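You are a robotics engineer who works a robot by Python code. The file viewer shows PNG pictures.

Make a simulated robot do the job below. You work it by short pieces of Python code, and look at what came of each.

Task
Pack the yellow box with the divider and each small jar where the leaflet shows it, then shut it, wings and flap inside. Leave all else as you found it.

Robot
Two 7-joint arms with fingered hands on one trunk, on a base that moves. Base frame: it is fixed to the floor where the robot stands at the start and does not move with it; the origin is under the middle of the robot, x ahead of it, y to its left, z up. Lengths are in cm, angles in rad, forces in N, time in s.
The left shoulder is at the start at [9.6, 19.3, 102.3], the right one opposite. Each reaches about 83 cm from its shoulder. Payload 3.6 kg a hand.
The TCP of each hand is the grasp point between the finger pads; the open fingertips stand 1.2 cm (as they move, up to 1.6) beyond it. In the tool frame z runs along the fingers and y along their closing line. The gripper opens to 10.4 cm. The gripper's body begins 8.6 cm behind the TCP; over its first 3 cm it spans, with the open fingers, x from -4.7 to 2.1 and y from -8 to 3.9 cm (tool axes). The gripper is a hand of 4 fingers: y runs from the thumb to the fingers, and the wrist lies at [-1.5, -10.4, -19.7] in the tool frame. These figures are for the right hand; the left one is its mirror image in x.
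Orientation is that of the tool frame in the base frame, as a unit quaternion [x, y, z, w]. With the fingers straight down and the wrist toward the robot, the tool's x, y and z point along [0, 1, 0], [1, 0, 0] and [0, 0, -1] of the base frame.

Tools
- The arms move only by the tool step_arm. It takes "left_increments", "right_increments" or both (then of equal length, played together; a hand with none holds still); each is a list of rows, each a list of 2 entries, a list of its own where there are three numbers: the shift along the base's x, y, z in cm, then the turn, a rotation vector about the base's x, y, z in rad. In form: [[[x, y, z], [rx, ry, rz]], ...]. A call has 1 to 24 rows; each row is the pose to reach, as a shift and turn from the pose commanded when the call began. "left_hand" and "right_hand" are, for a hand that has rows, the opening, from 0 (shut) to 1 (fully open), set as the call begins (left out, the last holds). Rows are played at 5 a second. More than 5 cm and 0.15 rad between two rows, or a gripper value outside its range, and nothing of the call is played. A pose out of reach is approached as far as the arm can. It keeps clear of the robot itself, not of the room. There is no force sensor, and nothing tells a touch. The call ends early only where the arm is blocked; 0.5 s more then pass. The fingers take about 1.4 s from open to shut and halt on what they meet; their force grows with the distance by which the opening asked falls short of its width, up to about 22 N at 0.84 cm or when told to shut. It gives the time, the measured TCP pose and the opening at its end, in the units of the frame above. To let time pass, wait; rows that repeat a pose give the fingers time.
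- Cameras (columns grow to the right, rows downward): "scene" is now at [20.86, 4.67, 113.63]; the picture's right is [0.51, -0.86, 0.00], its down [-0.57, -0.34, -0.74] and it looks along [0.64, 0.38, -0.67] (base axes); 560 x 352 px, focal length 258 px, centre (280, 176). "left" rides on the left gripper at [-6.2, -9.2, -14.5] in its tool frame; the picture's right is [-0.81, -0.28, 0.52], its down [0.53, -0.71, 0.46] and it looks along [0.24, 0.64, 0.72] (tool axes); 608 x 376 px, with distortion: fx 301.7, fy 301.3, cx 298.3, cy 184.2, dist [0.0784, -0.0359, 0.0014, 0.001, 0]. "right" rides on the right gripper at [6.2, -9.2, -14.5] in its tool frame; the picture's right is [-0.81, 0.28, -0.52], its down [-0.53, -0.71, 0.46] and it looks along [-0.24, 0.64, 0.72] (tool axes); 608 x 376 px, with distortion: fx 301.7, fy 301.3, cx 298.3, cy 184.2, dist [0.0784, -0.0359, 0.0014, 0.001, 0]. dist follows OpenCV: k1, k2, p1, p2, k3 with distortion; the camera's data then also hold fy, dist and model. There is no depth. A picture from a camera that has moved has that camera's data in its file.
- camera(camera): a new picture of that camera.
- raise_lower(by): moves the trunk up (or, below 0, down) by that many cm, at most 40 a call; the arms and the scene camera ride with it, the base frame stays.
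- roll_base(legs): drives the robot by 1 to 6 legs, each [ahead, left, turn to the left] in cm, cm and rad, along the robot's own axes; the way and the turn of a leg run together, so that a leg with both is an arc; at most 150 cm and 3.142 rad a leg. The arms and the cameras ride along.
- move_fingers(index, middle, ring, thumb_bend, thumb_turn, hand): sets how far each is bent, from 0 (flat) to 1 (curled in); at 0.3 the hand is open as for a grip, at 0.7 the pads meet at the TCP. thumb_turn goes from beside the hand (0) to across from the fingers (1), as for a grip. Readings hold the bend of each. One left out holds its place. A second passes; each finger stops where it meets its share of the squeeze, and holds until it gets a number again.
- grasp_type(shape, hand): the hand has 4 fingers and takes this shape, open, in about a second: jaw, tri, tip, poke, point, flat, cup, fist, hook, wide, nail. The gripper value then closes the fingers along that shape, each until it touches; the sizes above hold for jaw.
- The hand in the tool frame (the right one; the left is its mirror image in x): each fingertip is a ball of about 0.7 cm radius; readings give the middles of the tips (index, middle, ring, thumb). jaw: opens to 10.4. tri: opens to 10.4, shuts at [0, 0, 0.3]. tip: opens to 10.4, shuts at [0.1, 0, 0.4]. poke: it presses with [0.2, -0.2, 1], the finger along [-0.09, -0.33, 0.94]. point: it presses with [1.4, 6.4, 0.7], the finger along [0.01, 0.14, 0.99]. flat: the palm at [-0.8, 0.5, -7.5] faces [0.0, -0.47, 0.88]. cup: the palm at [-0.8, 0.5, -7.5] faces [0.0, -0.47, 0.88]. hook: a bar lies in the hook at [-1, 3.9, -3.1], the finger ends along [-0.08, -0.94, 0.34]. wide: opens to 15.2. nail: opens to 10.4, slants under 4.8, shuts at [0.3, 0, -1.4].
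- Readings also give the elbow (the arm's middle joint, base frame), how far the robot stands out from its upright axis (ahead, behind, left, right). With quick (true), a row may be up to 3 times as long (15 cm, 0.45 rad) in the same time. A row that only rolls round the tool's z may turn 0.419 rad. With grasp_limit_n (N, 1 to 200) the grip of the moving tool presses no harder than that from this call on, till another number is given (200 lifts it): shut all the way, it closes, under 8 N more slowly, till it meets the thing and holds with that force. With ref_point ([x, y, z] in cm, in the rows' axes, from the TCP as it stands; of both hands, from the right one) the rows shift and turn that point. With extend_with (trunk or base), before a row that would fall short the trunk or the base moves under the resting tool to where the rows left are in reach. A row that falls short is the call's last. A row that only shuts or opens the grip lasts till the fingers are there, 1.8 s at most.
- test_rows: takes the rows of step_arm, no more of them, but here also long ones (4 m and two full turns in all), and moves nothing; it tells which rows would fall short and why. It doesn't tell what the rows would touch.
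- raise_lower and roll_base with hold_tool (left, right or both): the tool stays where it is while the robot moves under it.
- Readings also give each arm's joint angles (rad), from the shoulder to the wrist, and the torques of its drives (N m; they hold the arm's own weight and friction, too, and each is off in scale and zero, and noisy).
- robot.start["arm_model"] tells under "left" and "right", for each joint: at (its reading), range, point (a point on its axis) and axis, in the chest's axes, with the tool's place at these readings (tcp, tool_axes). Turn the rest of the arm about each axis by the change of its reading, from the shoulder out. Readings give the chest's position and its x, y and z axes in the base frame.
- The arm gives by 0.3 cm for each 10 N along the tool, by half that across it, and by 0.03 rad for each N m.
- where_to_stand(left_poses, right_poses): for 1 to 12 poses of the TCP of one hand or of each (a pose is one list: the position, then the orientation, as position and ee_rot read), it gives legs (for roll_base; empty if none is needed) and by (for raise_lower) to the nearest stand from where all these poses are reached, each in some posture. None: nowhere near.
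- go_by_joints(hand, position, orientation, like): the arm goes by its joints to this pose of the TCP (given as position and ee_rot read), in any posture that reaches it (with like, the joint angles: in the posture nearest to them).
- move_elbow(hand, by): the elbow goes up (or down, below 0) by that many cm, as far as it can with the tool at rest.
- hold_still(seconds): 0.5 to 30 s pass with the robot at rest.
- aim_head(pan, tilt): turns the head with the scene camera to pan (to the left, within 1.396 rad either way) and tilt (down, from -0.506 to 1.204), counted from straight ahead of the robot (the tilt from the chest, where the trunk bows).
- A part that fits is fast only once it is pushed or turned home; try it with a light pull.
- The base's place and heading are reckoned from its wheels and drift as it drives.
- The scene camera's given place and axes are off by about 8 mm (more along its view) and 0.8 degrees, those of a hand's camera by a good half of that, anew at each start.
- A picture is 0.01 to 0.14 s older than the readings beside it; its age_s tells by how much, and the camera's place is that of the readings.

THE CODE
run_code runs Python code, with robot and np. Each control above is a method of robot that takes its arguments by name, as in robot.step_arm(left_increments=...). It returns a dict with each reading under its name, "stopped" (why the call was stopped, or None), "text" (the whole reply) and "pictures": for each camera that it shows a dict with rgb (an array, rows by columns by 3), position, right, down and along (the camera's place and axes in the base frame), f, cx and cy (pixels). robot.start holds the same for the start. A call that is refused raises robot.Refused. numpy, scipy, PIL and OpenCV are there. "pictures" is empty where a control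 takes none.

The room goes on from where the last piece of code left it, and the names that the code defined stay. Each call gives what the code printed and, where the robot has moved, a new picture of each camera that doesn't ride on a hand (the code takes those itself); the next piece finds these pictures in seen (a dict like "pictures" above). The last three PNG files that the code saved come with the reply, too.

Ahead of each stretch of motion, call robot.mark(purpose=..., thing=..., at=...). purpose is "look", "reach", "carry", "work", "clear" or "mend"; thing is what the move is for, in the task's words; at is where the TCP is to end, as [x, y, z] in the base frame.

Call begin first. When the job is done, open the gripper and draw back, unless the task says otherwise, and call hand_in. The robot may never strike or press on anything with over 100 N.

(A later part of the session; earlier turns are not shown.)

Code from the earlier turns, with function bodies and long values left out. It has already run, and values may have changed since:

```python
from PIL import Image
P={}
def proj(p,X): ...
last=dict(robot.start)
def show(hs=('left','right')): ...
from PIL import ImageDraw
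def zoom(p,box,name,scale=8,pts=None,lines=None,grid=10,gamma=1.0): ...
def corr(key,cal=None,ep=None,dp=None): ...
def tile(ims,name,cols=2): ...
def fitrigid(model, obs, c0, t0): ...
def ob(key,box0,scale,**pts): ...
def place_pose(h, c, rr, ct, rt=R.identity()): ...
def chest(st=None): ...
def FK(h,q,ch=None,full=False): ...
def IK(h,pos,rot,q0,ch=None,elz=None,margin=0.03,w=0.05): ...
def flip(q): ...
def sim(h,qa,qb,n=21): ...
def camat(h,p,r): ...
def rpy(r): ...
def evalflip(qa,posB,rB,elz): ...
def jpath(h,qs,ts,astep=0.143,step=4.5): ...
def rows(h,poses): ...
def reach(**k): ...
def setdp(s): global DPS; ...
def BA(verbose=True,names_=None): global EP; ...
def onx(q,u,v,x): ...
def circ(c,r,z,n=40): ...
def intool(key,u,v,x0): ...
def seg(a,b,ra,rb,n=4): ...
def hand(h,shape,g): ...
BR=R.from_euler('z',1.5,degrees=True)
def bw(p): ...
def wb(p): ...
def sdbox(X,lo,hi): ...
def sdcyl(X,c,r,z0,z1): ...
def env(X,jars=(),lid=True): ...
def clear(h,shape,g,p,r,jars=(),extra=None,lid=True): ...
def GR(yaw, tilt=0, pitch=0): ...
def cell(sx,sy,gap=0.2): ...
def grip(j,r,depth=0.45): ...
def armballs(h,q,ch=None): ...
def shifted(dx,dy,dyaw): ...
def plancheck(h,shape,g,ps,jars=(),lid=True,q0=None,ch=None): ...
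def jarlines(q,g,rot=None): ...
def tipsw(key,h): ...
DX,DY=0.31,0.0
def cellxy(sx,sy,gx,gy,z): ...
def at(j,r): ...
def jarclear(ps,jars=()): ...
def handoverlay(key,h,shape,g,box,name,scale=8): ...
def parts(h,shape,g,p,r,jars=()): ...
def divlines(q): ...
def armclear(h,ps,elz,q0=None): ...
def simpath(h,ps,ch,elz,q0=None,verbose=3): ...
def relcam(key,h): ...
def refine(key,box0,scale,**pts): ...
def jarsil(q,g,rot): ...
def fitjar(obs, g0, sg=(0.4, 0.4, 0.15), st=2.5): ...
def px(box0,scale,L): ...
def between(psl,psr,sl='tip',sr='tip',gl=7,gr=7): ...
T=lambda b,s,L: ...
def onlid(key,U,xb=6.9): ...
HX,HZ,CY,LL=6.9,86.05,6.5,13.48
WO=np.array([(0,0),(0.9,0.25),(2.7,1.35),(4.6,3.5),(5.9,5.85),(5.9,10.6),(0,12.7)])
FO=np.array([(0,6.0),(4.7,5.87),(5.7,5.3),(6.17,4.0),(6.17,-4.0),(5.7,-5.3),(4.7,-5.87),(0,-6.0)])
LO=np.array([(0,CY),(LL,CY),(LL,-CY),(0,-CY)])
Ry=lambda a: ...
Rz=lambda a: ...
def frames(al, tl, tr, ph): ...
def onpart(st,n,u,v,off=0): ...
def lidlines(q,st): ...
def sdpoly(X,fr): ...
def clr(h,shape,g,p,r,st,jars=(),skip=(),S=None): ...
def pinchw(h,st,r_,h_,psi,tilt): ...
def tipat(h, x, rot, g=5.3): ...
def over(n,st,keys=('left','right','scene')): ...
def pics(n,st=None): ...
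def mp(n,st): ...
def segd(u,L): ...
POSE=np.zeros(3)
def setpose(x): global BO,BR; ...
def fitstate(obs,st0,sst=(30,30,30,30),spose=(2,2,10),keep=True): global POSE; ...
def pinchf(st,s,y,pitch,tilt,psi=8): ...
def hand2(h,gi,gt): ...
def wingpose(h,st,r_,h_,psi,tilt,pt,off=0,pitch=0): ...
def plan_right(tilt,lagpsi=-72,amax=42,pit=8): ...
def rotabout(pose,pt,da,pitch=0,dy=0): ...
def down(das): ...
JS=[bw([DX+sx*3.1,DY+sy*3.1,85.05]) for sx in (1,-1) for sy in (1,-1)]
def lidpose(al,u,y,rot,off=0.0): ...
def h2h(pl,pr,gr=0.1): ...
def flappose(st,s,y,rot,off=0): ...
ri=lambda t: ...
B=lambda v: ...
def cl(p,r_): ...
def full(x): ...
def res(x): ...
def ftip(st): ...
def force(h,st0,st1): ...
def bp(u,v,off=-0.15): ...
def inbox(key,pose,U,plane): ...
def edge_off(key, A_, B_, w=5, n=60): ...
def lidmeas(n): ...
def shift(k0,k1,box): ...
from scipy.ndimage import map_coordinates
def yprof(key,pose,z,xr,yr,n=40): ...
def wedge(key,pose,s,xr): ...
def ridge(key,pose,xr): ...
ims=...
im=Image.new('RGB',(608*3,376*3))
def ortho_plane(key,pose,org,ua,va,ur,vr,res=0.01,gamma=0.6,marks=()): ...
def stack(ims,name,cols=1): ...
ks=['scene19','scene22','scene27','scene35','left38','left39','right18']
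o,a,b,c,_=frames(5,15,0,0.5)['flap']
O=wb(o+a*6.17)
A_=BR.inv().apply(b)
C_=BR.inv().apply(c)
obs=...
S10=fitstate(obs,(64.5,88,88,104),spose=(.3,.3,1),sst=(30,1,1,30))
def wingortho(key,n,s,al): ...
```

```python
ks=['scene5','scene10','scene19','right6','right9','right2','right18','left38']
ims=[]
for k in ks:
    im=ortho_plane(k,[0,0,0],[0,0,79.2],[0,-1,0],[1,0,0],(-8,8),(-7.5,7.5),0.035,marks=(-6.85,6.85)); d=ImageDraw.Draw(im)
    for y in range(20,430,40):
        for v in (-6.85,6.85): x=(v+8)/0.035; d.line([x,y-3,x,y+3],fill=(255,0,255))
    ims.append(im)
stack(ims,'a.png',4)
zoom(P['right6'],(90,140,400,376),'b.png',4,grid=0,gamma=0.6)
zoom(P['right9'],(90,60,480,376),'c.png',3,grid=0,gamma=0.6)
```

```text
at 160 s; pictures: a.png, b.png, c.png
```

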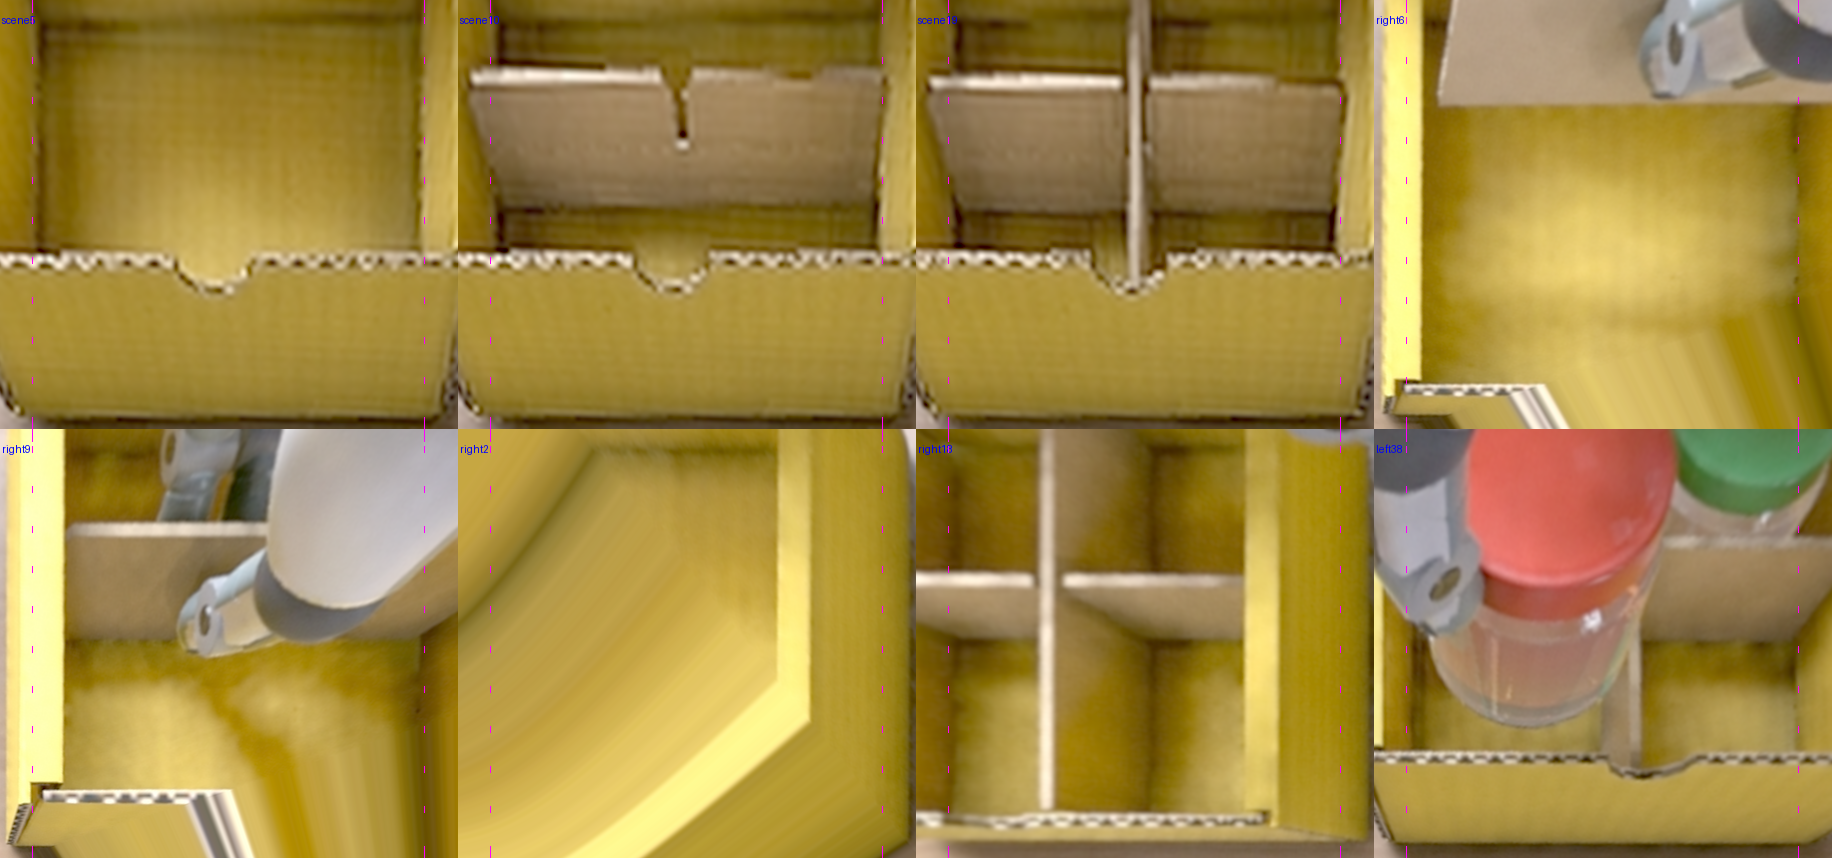

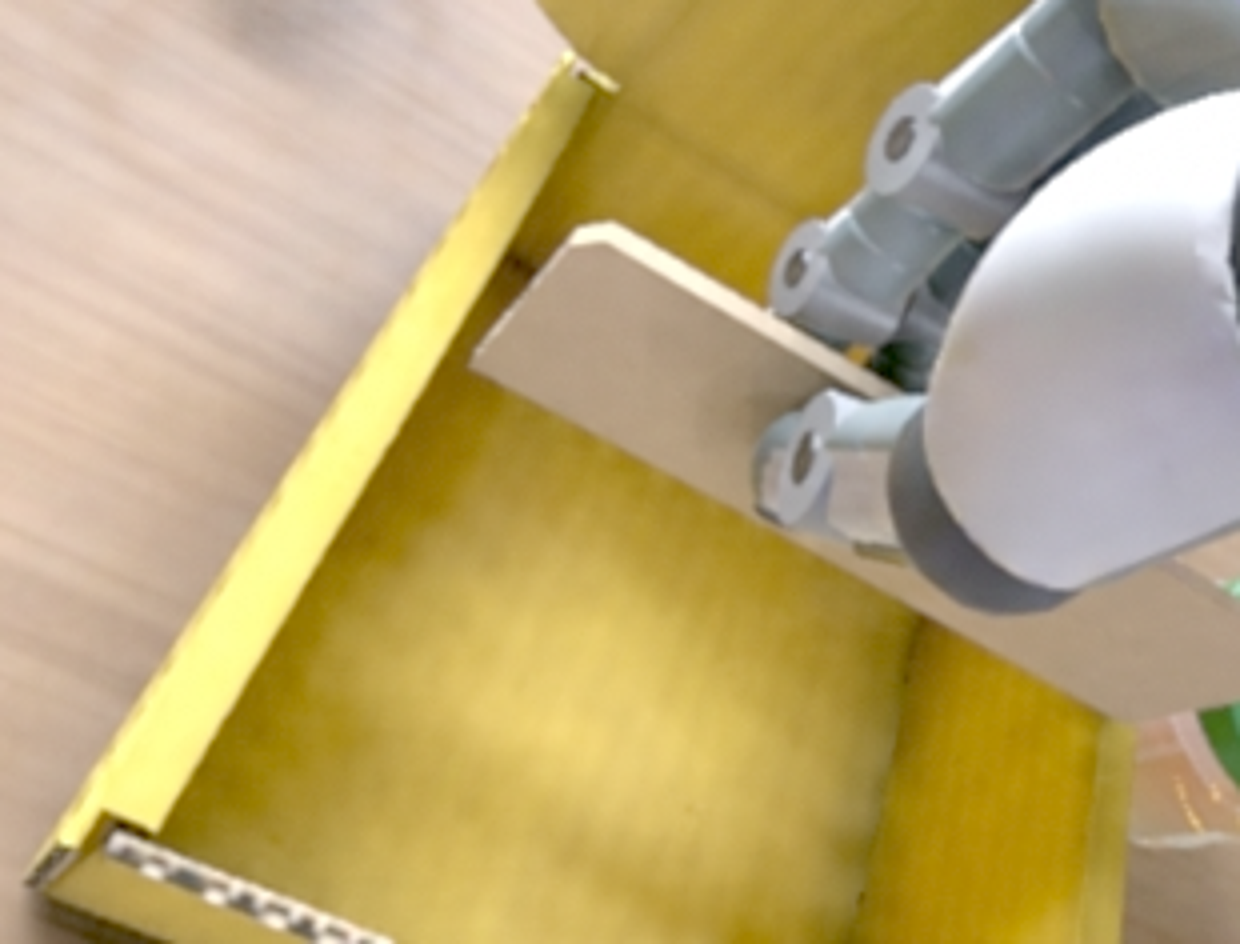

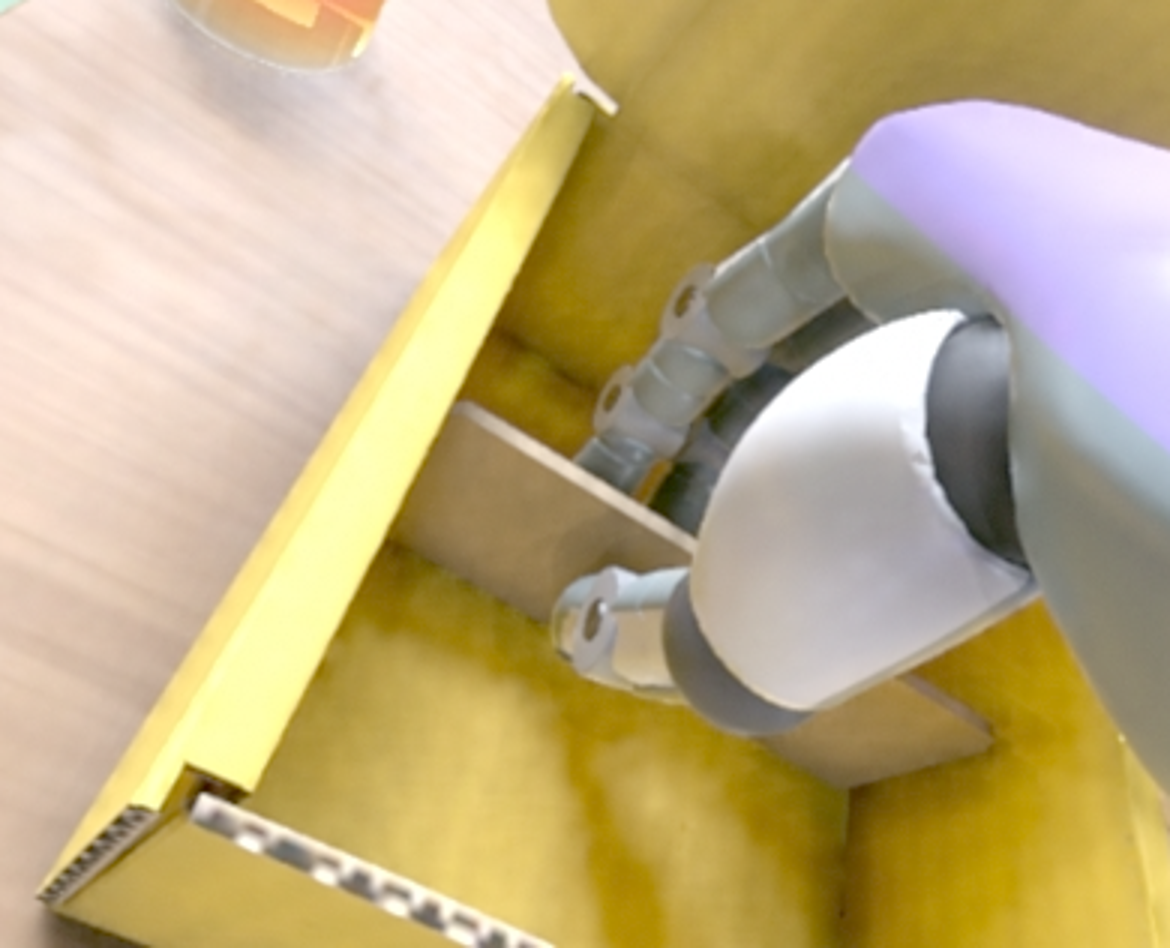

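```python
show(['left','right'])
print(last.keys())
```

```text
t 160.2 stopped None
left [58.44 27.01 91.51] rpy [-28.32   0.34   2.  ] cmd [58.44 26.79 90.92] gap 2.38 fingers elbow [35.98, 62.9, 112.55] 
   q [-0.447, 2.328, 1.192, 2.143, 1.182, -0.857, 1.754] tips [[-0.53, 0.45, 0.56], [0.73, -0.15, -5.83], [2.59, -0.41, -6.61], [-0.45, -3.31, -0.1]]
right [50.28 22.91 87.63] rpy [ 59.27 -12.11 -68.42] cmd [50.43 23.04 87.59] gap 1.28 tip elbow [25.94, 7.33, 73.69] 
   q [0.967, -0.024, -1.127, 2.328, -1.155, -1.97, 1.792] tips [[-0.07, 1.34, 0.46], [-0.86, -0.43, -4.76], [-2.48, -0.68, -5.45], [-0.02, -1.41, 0.29]]
dict_keys(['stopped', 'text', 'time_s', 'left_position', 'left_ee_rot', 'left_finger_gap', 'left_shape', 'left_bend', 'left_fingertips', 'left_joint angles', 'left_joint torques', 'left_elbow', 'right_position', 'right_ee_rot', 'right_finger_gap', 'right_shape', 'right_bend', 'right_fingertips', 'right_joint angles', 'right_joint torques', 'right_elbow', 'trunk travel left (down, up)', 'robot x, y, heading', 'stands out', 'chest position', 'chest axes', 'head pan, tilt', 'pictures', 'arm_model', "right joints allow a turn about the tool's z of", 'taken', 'right hand out of reach, approached as far as the arm can', "left joints allow a turn about the tool's z of"])
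at 160 s; pictures: none, as the robot has not moved
```

```python
pics(62)
from PIL import Image
for c in ('left','right','scene'):
    im=Image.fromarray(P[c+'62']['rgb']); im=im.resize((im.width*2,im.height*2),Image.LANCZOS); im.save(f'/tmp/v_{c}.png')
print(WO,FO,LO,CY,LL,HX,HZ); print(last['left_bend'],last['right_bend'])
```

```text
[[ 0.    0.  ]
 [ 0.9   0.25]
 [ 2.7   1.35]
 [ 4.6   3.5 ]
 [ 5.9   5.85]
 [ 5.9  10.6 ]
 [ 0.   12.7 ]] [[ 0.    6.  ]
 [ 4.7   5.87]
 [ 5.7   5.3 ]
 [ 6.17  4.  ]
 [ 6.17 -4.  ]
 [ 5.7  -5.3 ]
 [ 4.7  -5.87]
 [ 0.   -6.  ]] [[ 0.    6.5 ]
 [13.48  6.5 ]
 [13.48 -6.5 ]
 [ 0.   -6.5 ]] 6.5 13.48 6.9 86.05
[0.69, 1.0, 1.0, 0.49, 0.98] [0.64, 0.93, 0.95, 0.65, 1.0]
at 160 s; pictures: v_left.png, v_right.png, v_scene.png
```

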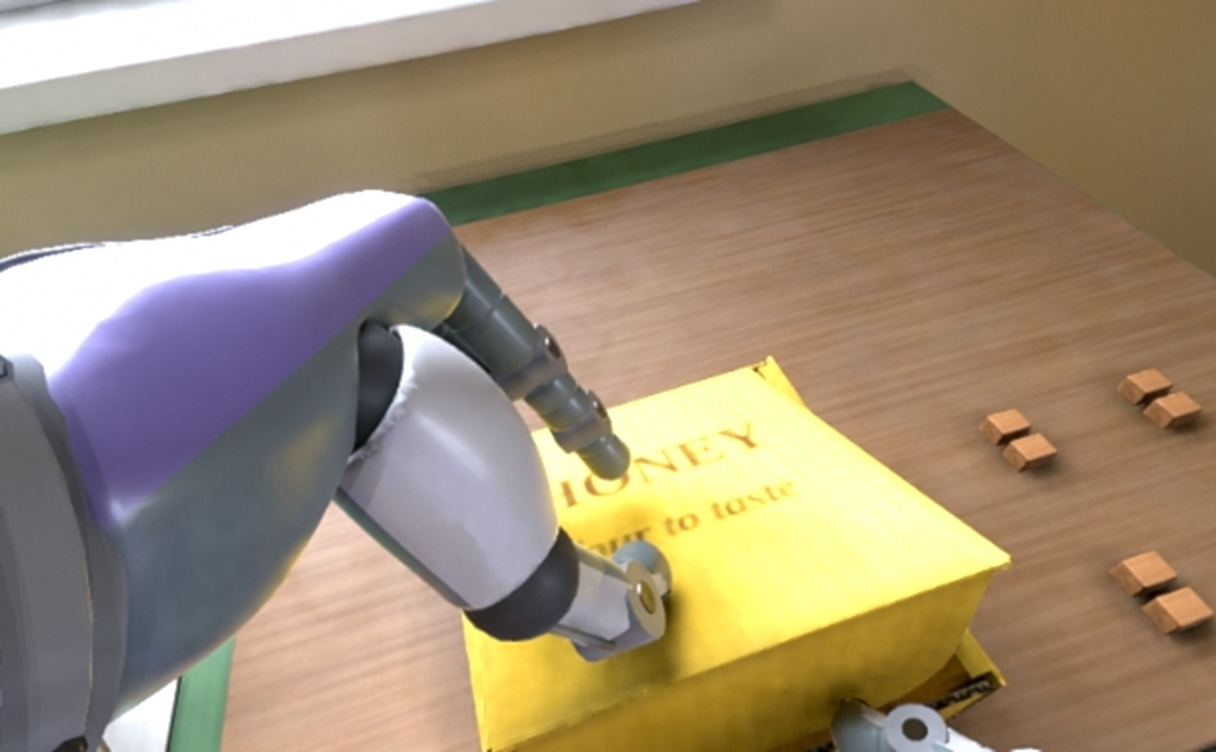

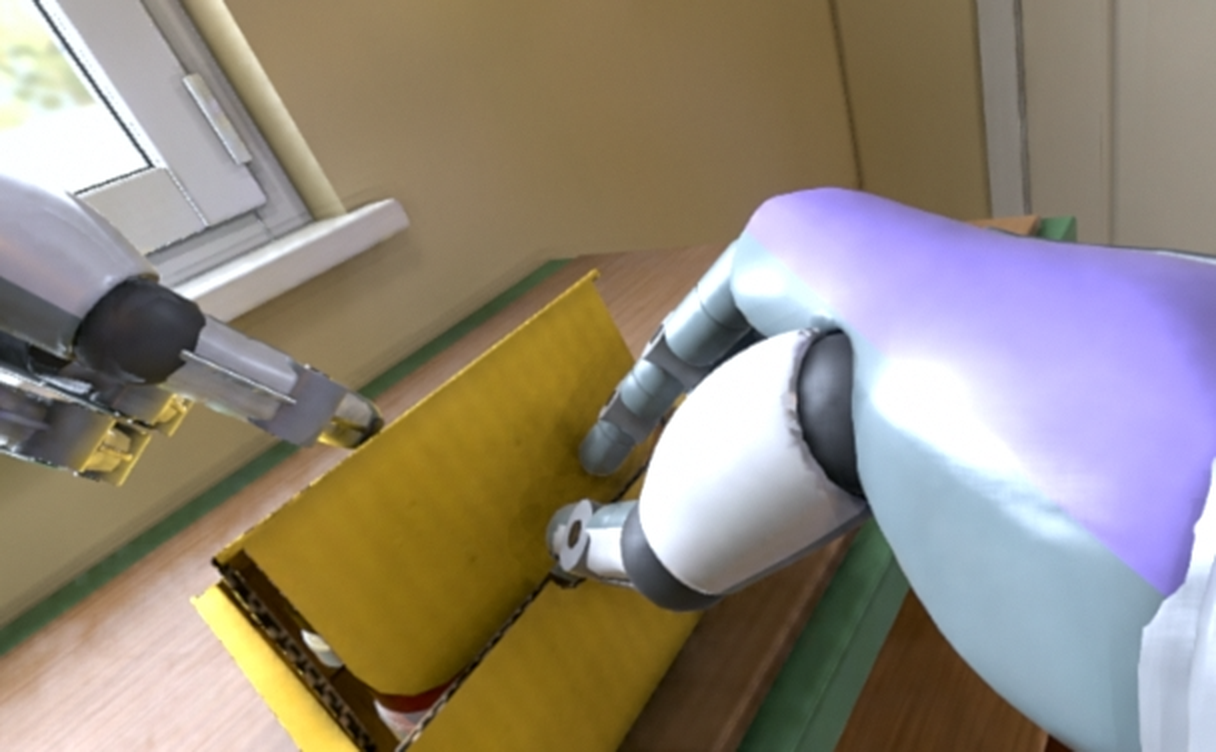

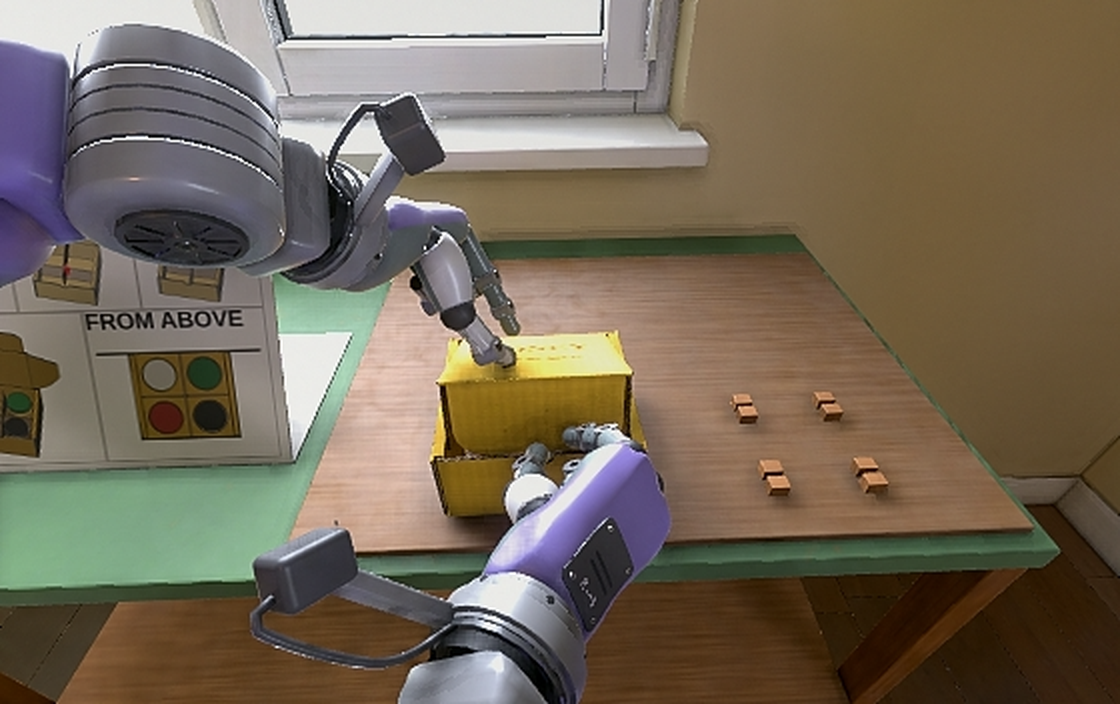

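```python
import os
def up(k,box,name,s):
    im=Image.fromarray(P[k]['rgb']).crop(box); im.resize((im.width*s,im.height*s),Image.LANCZOS).save(name)
up('scene0',(0,0,560,352),'a.png',3)
up('scene36',(0,0,560,352),'b.png',3)
up('left2',(0,0,608,376),'c.png',2)
```

```text
at 160 s; pictures: a.png, b.png, c.png
```

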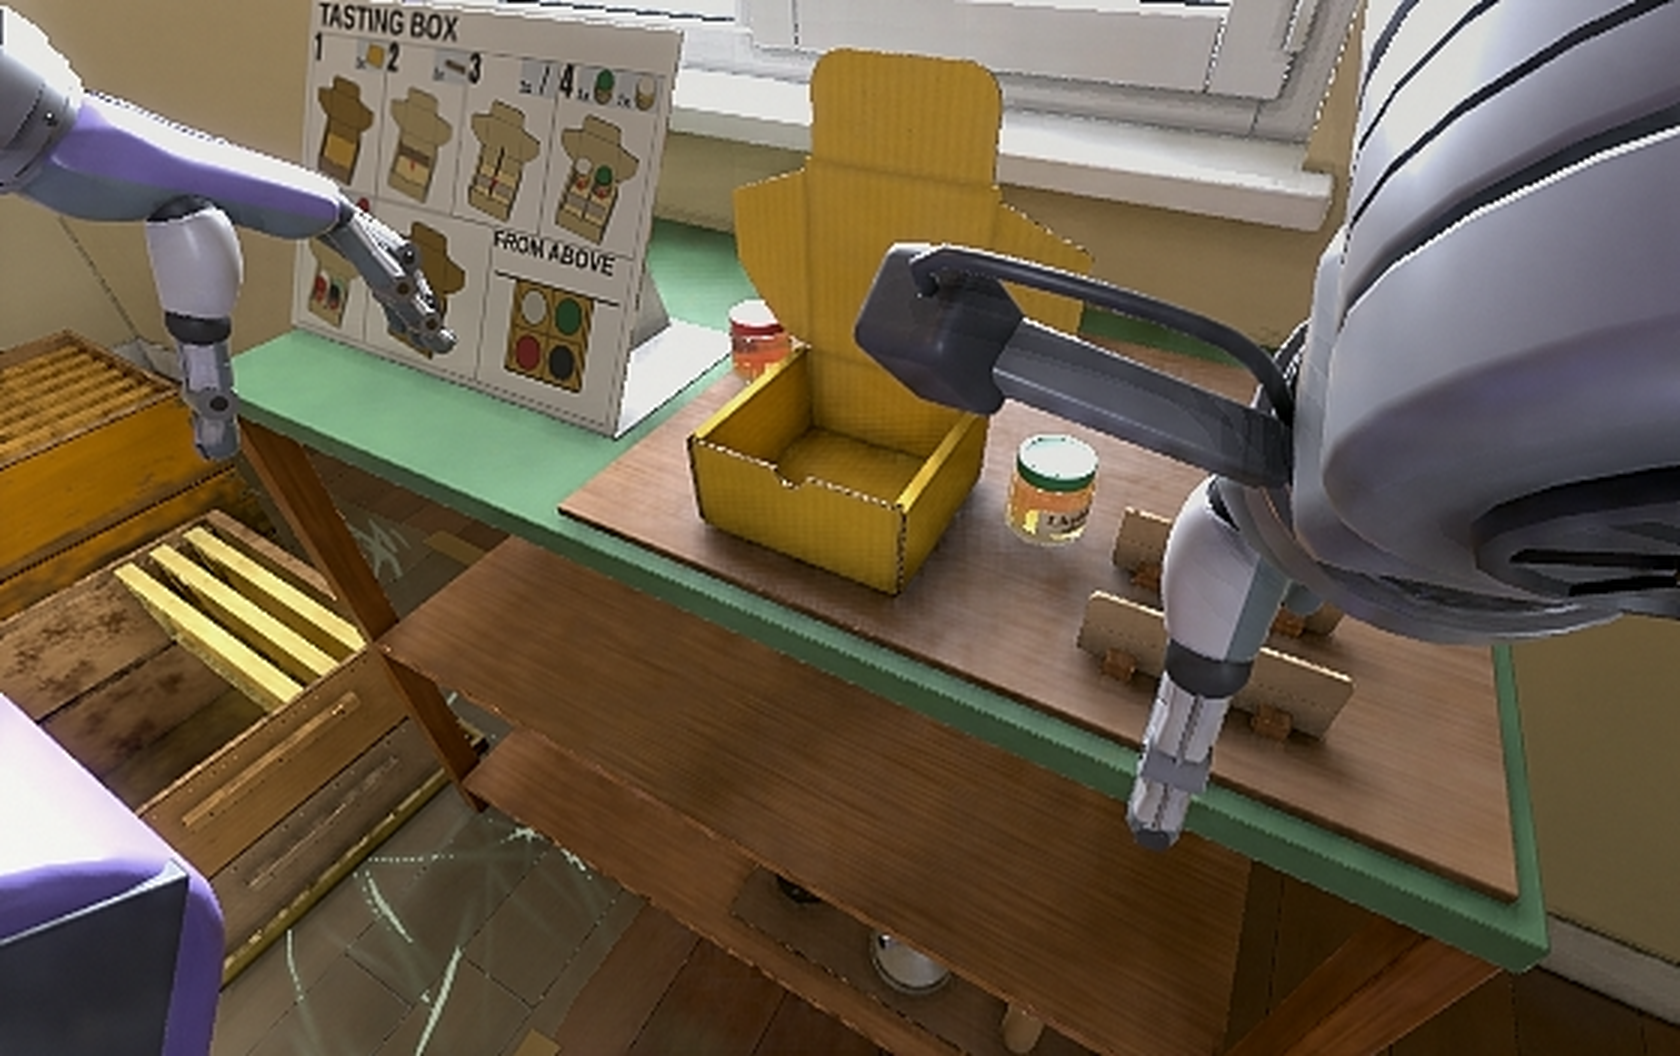

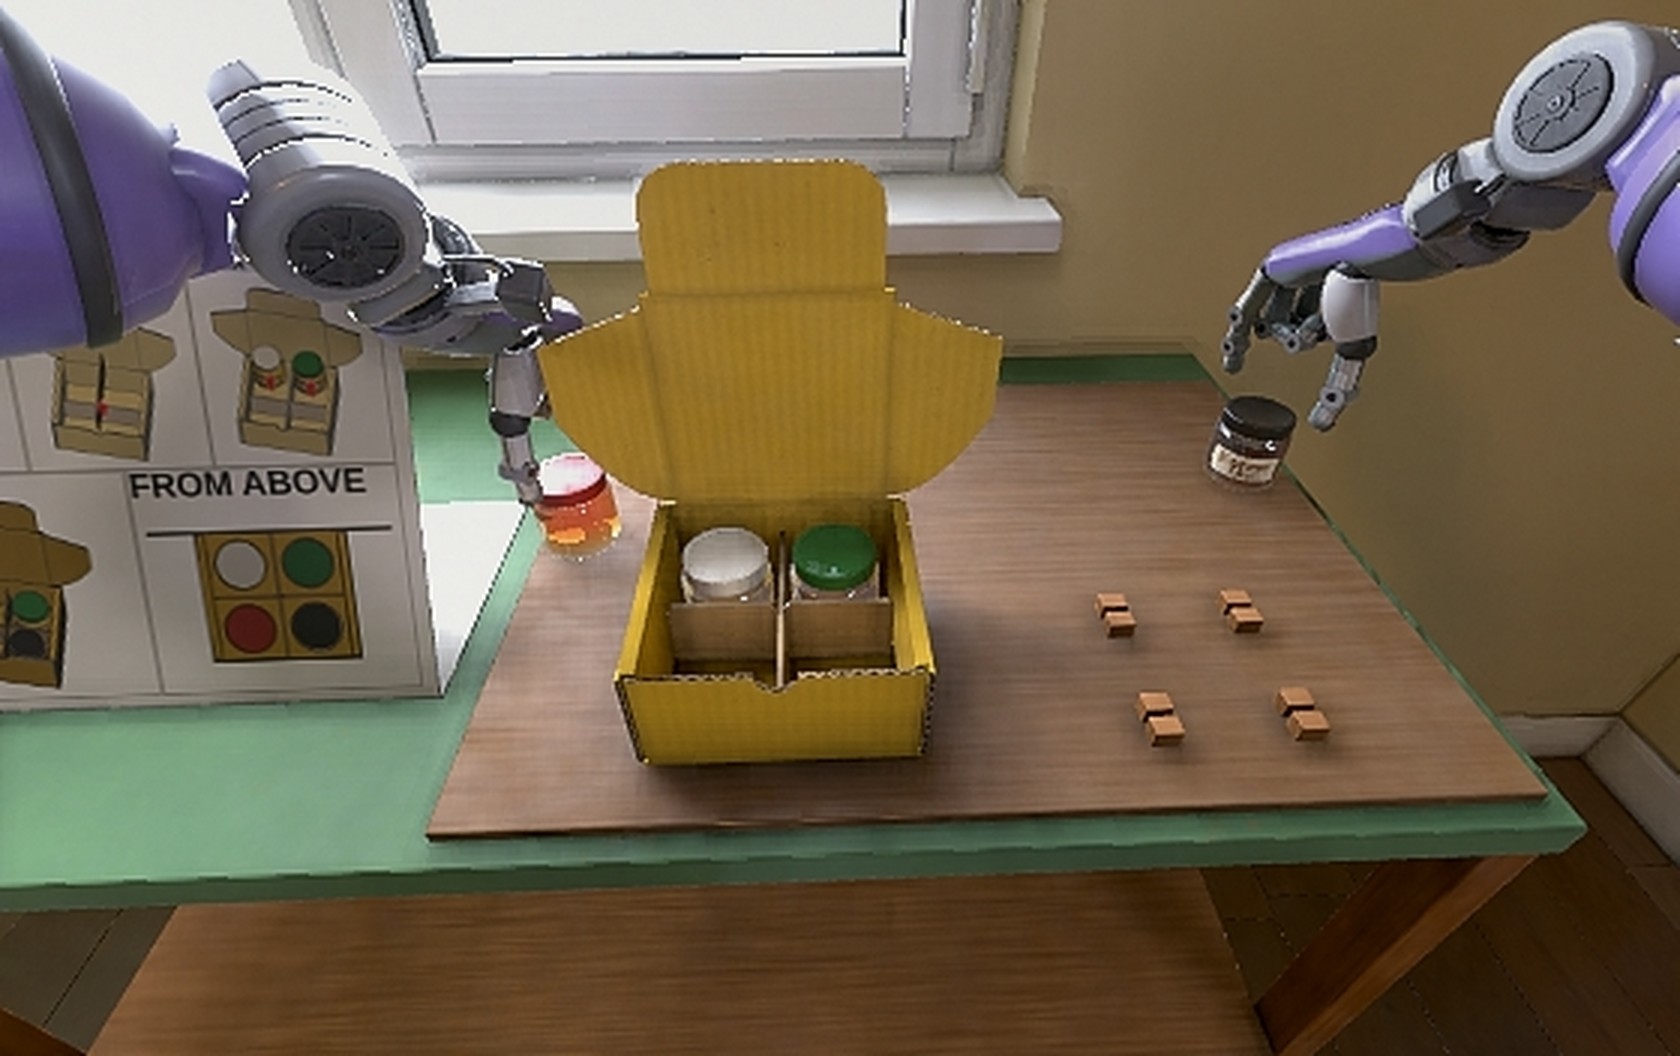

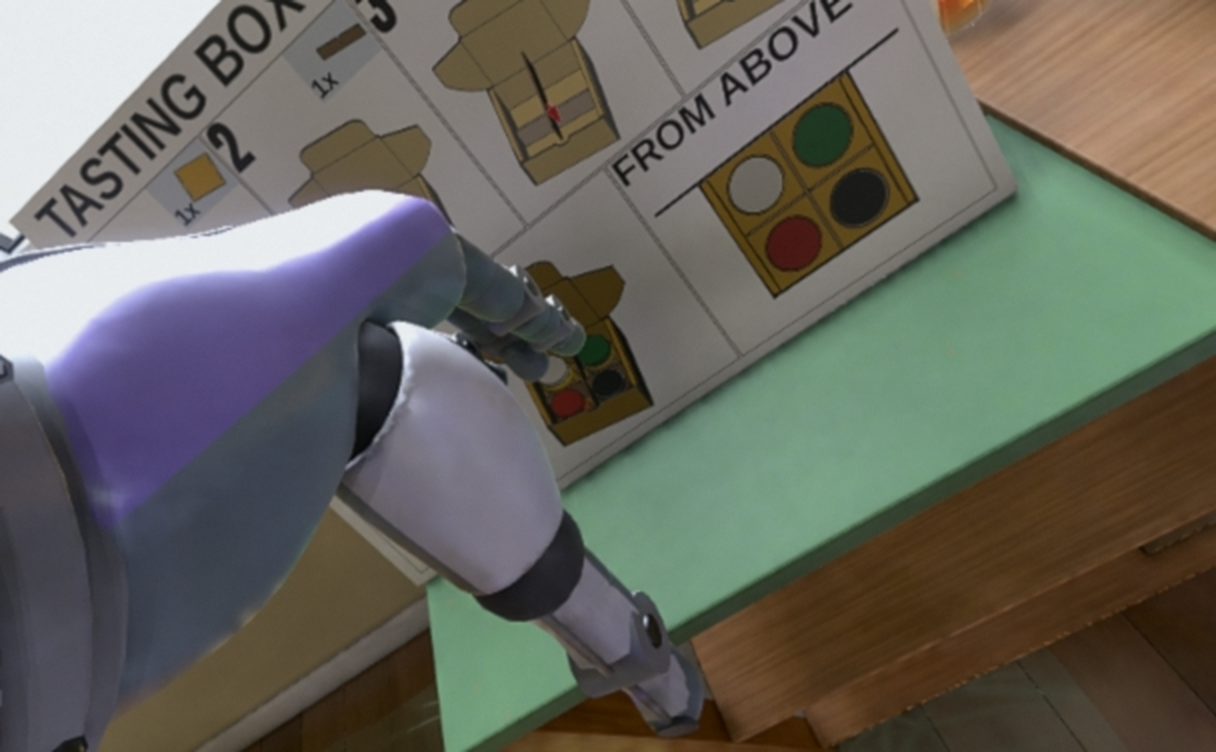

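```python
def sheet(keys,name,cols=3,s=1):
    ims=[Image.fromarray(P[k]['rgb']) for k in keys]; w=max(i.width for i in ims);h=max(i.height for i in ims)
    S_=Image.new('RGB',(w*cols,h*((len(ims)+cols-1)//cols)))
    d=ImageDraw.Draw(S_)
    for i,im in enumerate(ims): S_.paste(im,((i%cols)*w,(i//cols)*h)); d.text(((i%cols)*w+5,(i//cols)*h+5),keys[i],fill=(255,0,0))
    S_.save(name)
sheet(['scene1','scene2','right1','right2','right3','right4','right5','right6','right7'],'a.png')
sheet(['right8','right9','right10','right12','right13','right14','right15','right16','right17'],'b.png')
sheet(['left50','left52','left54','right50','right52','right54','right55','right56','right57'],'c.png')
```

```text
at 160 s; pictures: a.png, b.png, c.png
```

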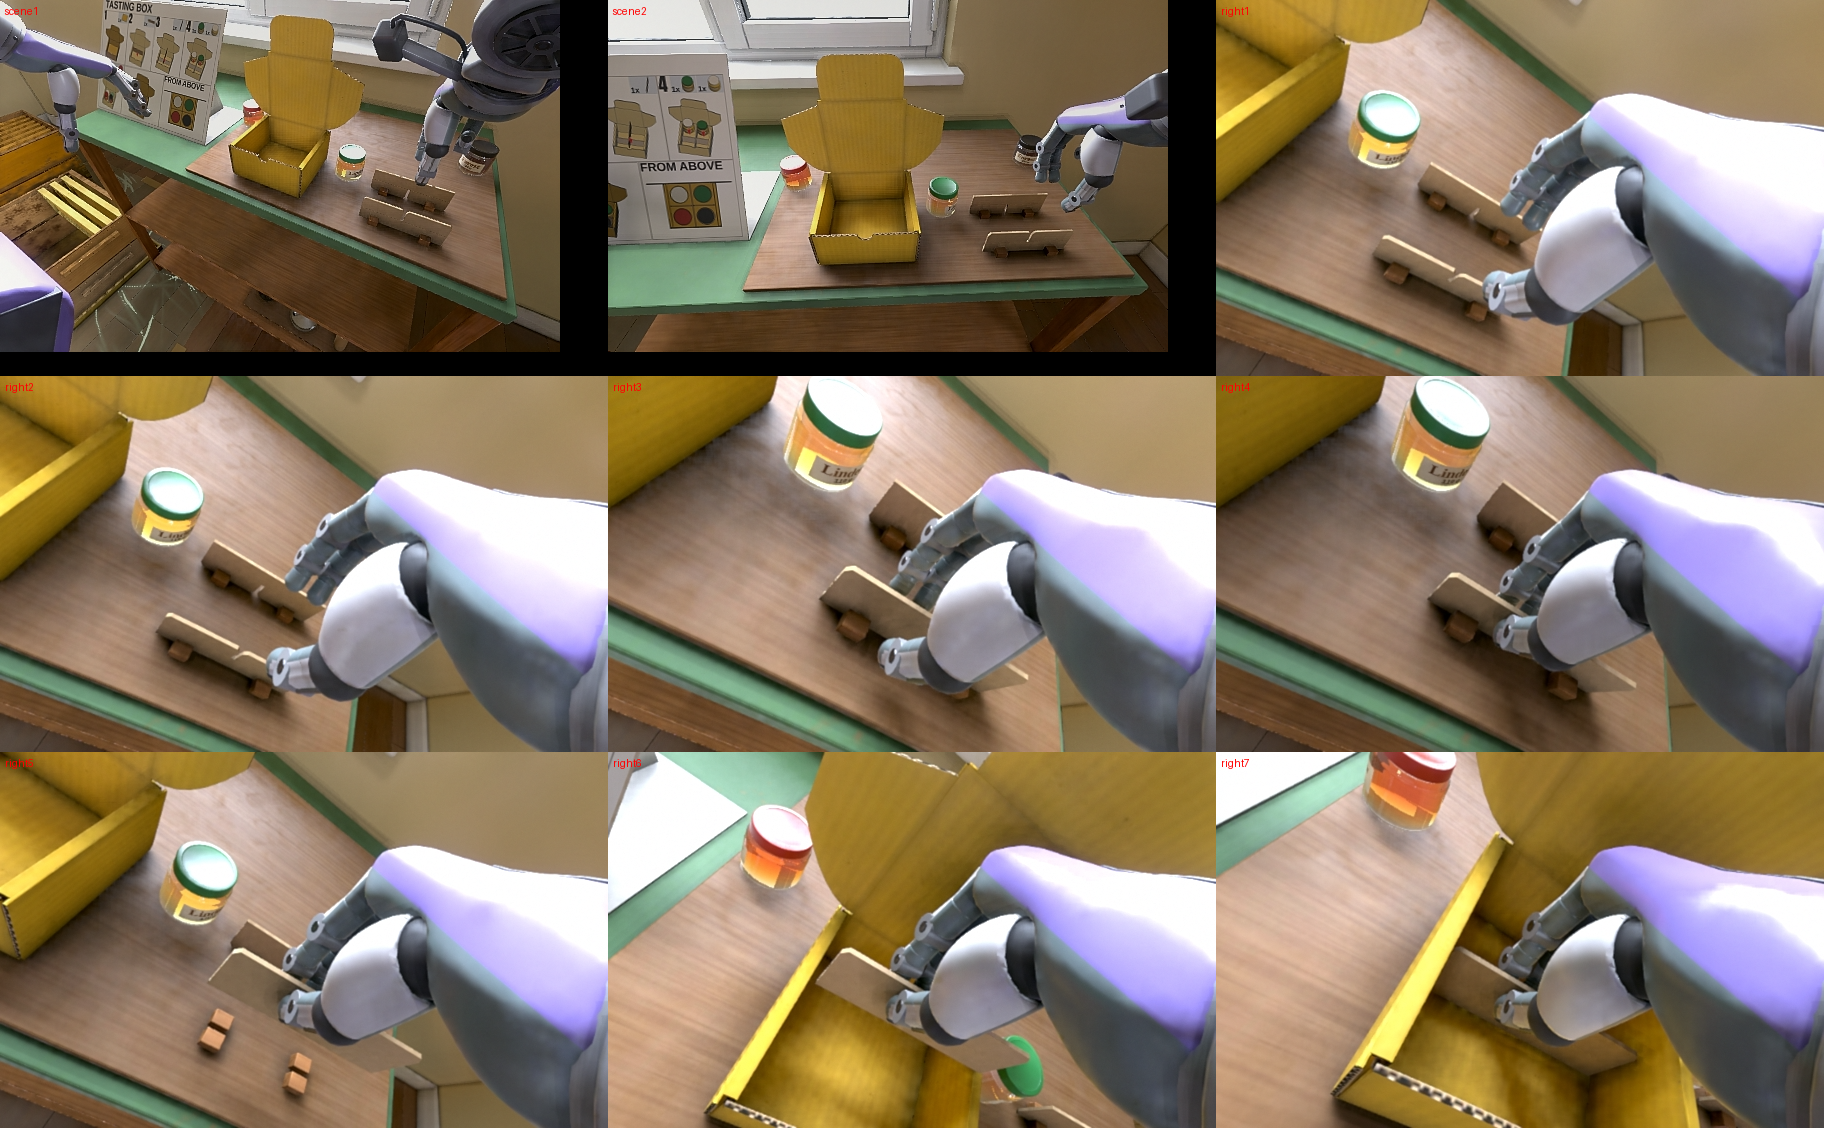

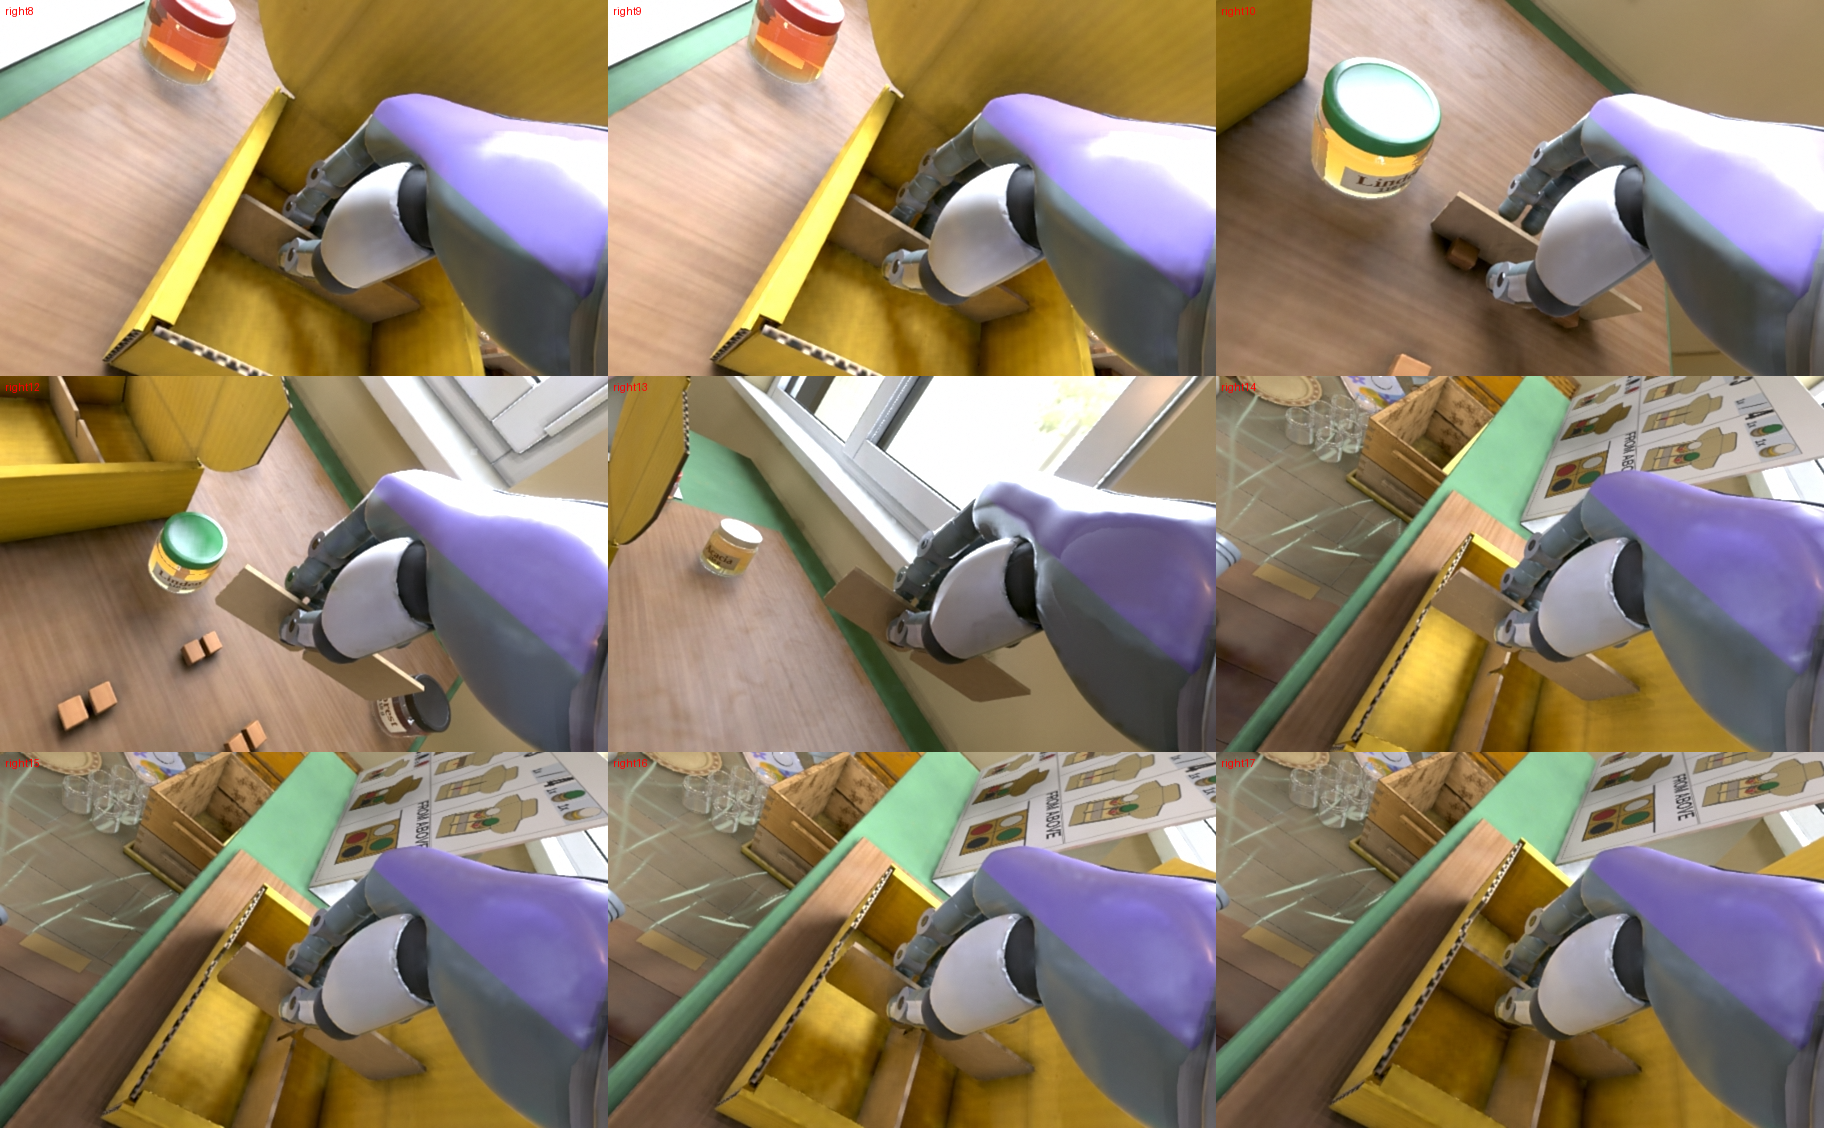

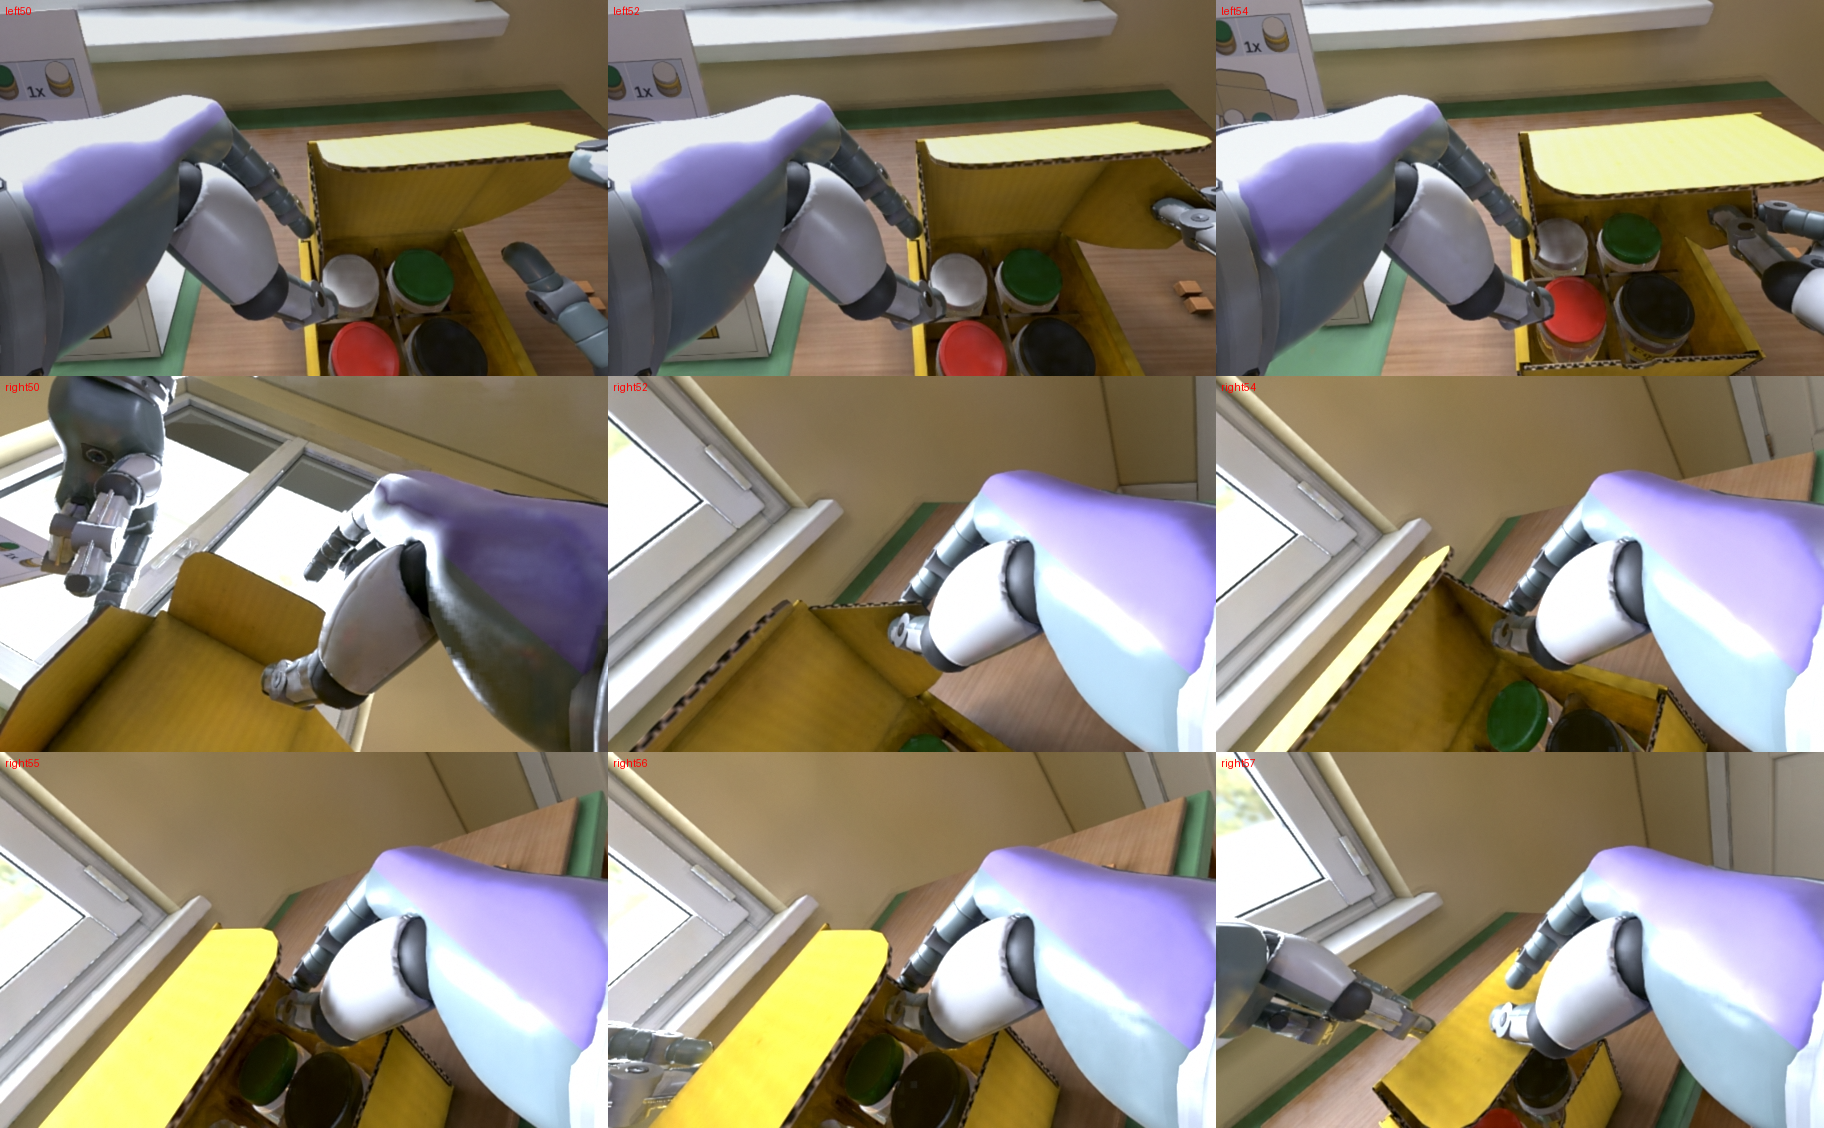

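```python
print([wb(np.array(j)).round(2) for j in JS], DX,DY)
up('left54',(290,90,608,376),'a.png',5)
up('right62',(80,120,380,376),'b.png',5)
up('left58',(200,120,560,376),'c.png',4)
```

```text
[array([ 3.42,  3.01, 85.05]), array([ 3.41, -3.19, 85.05]), array([-2.78,  3.02, 85.05]), array([-2.79, -3.18, 85.05])] 0.31 0.0
at 160 s; pictures: a.png, b.png, c.png
```

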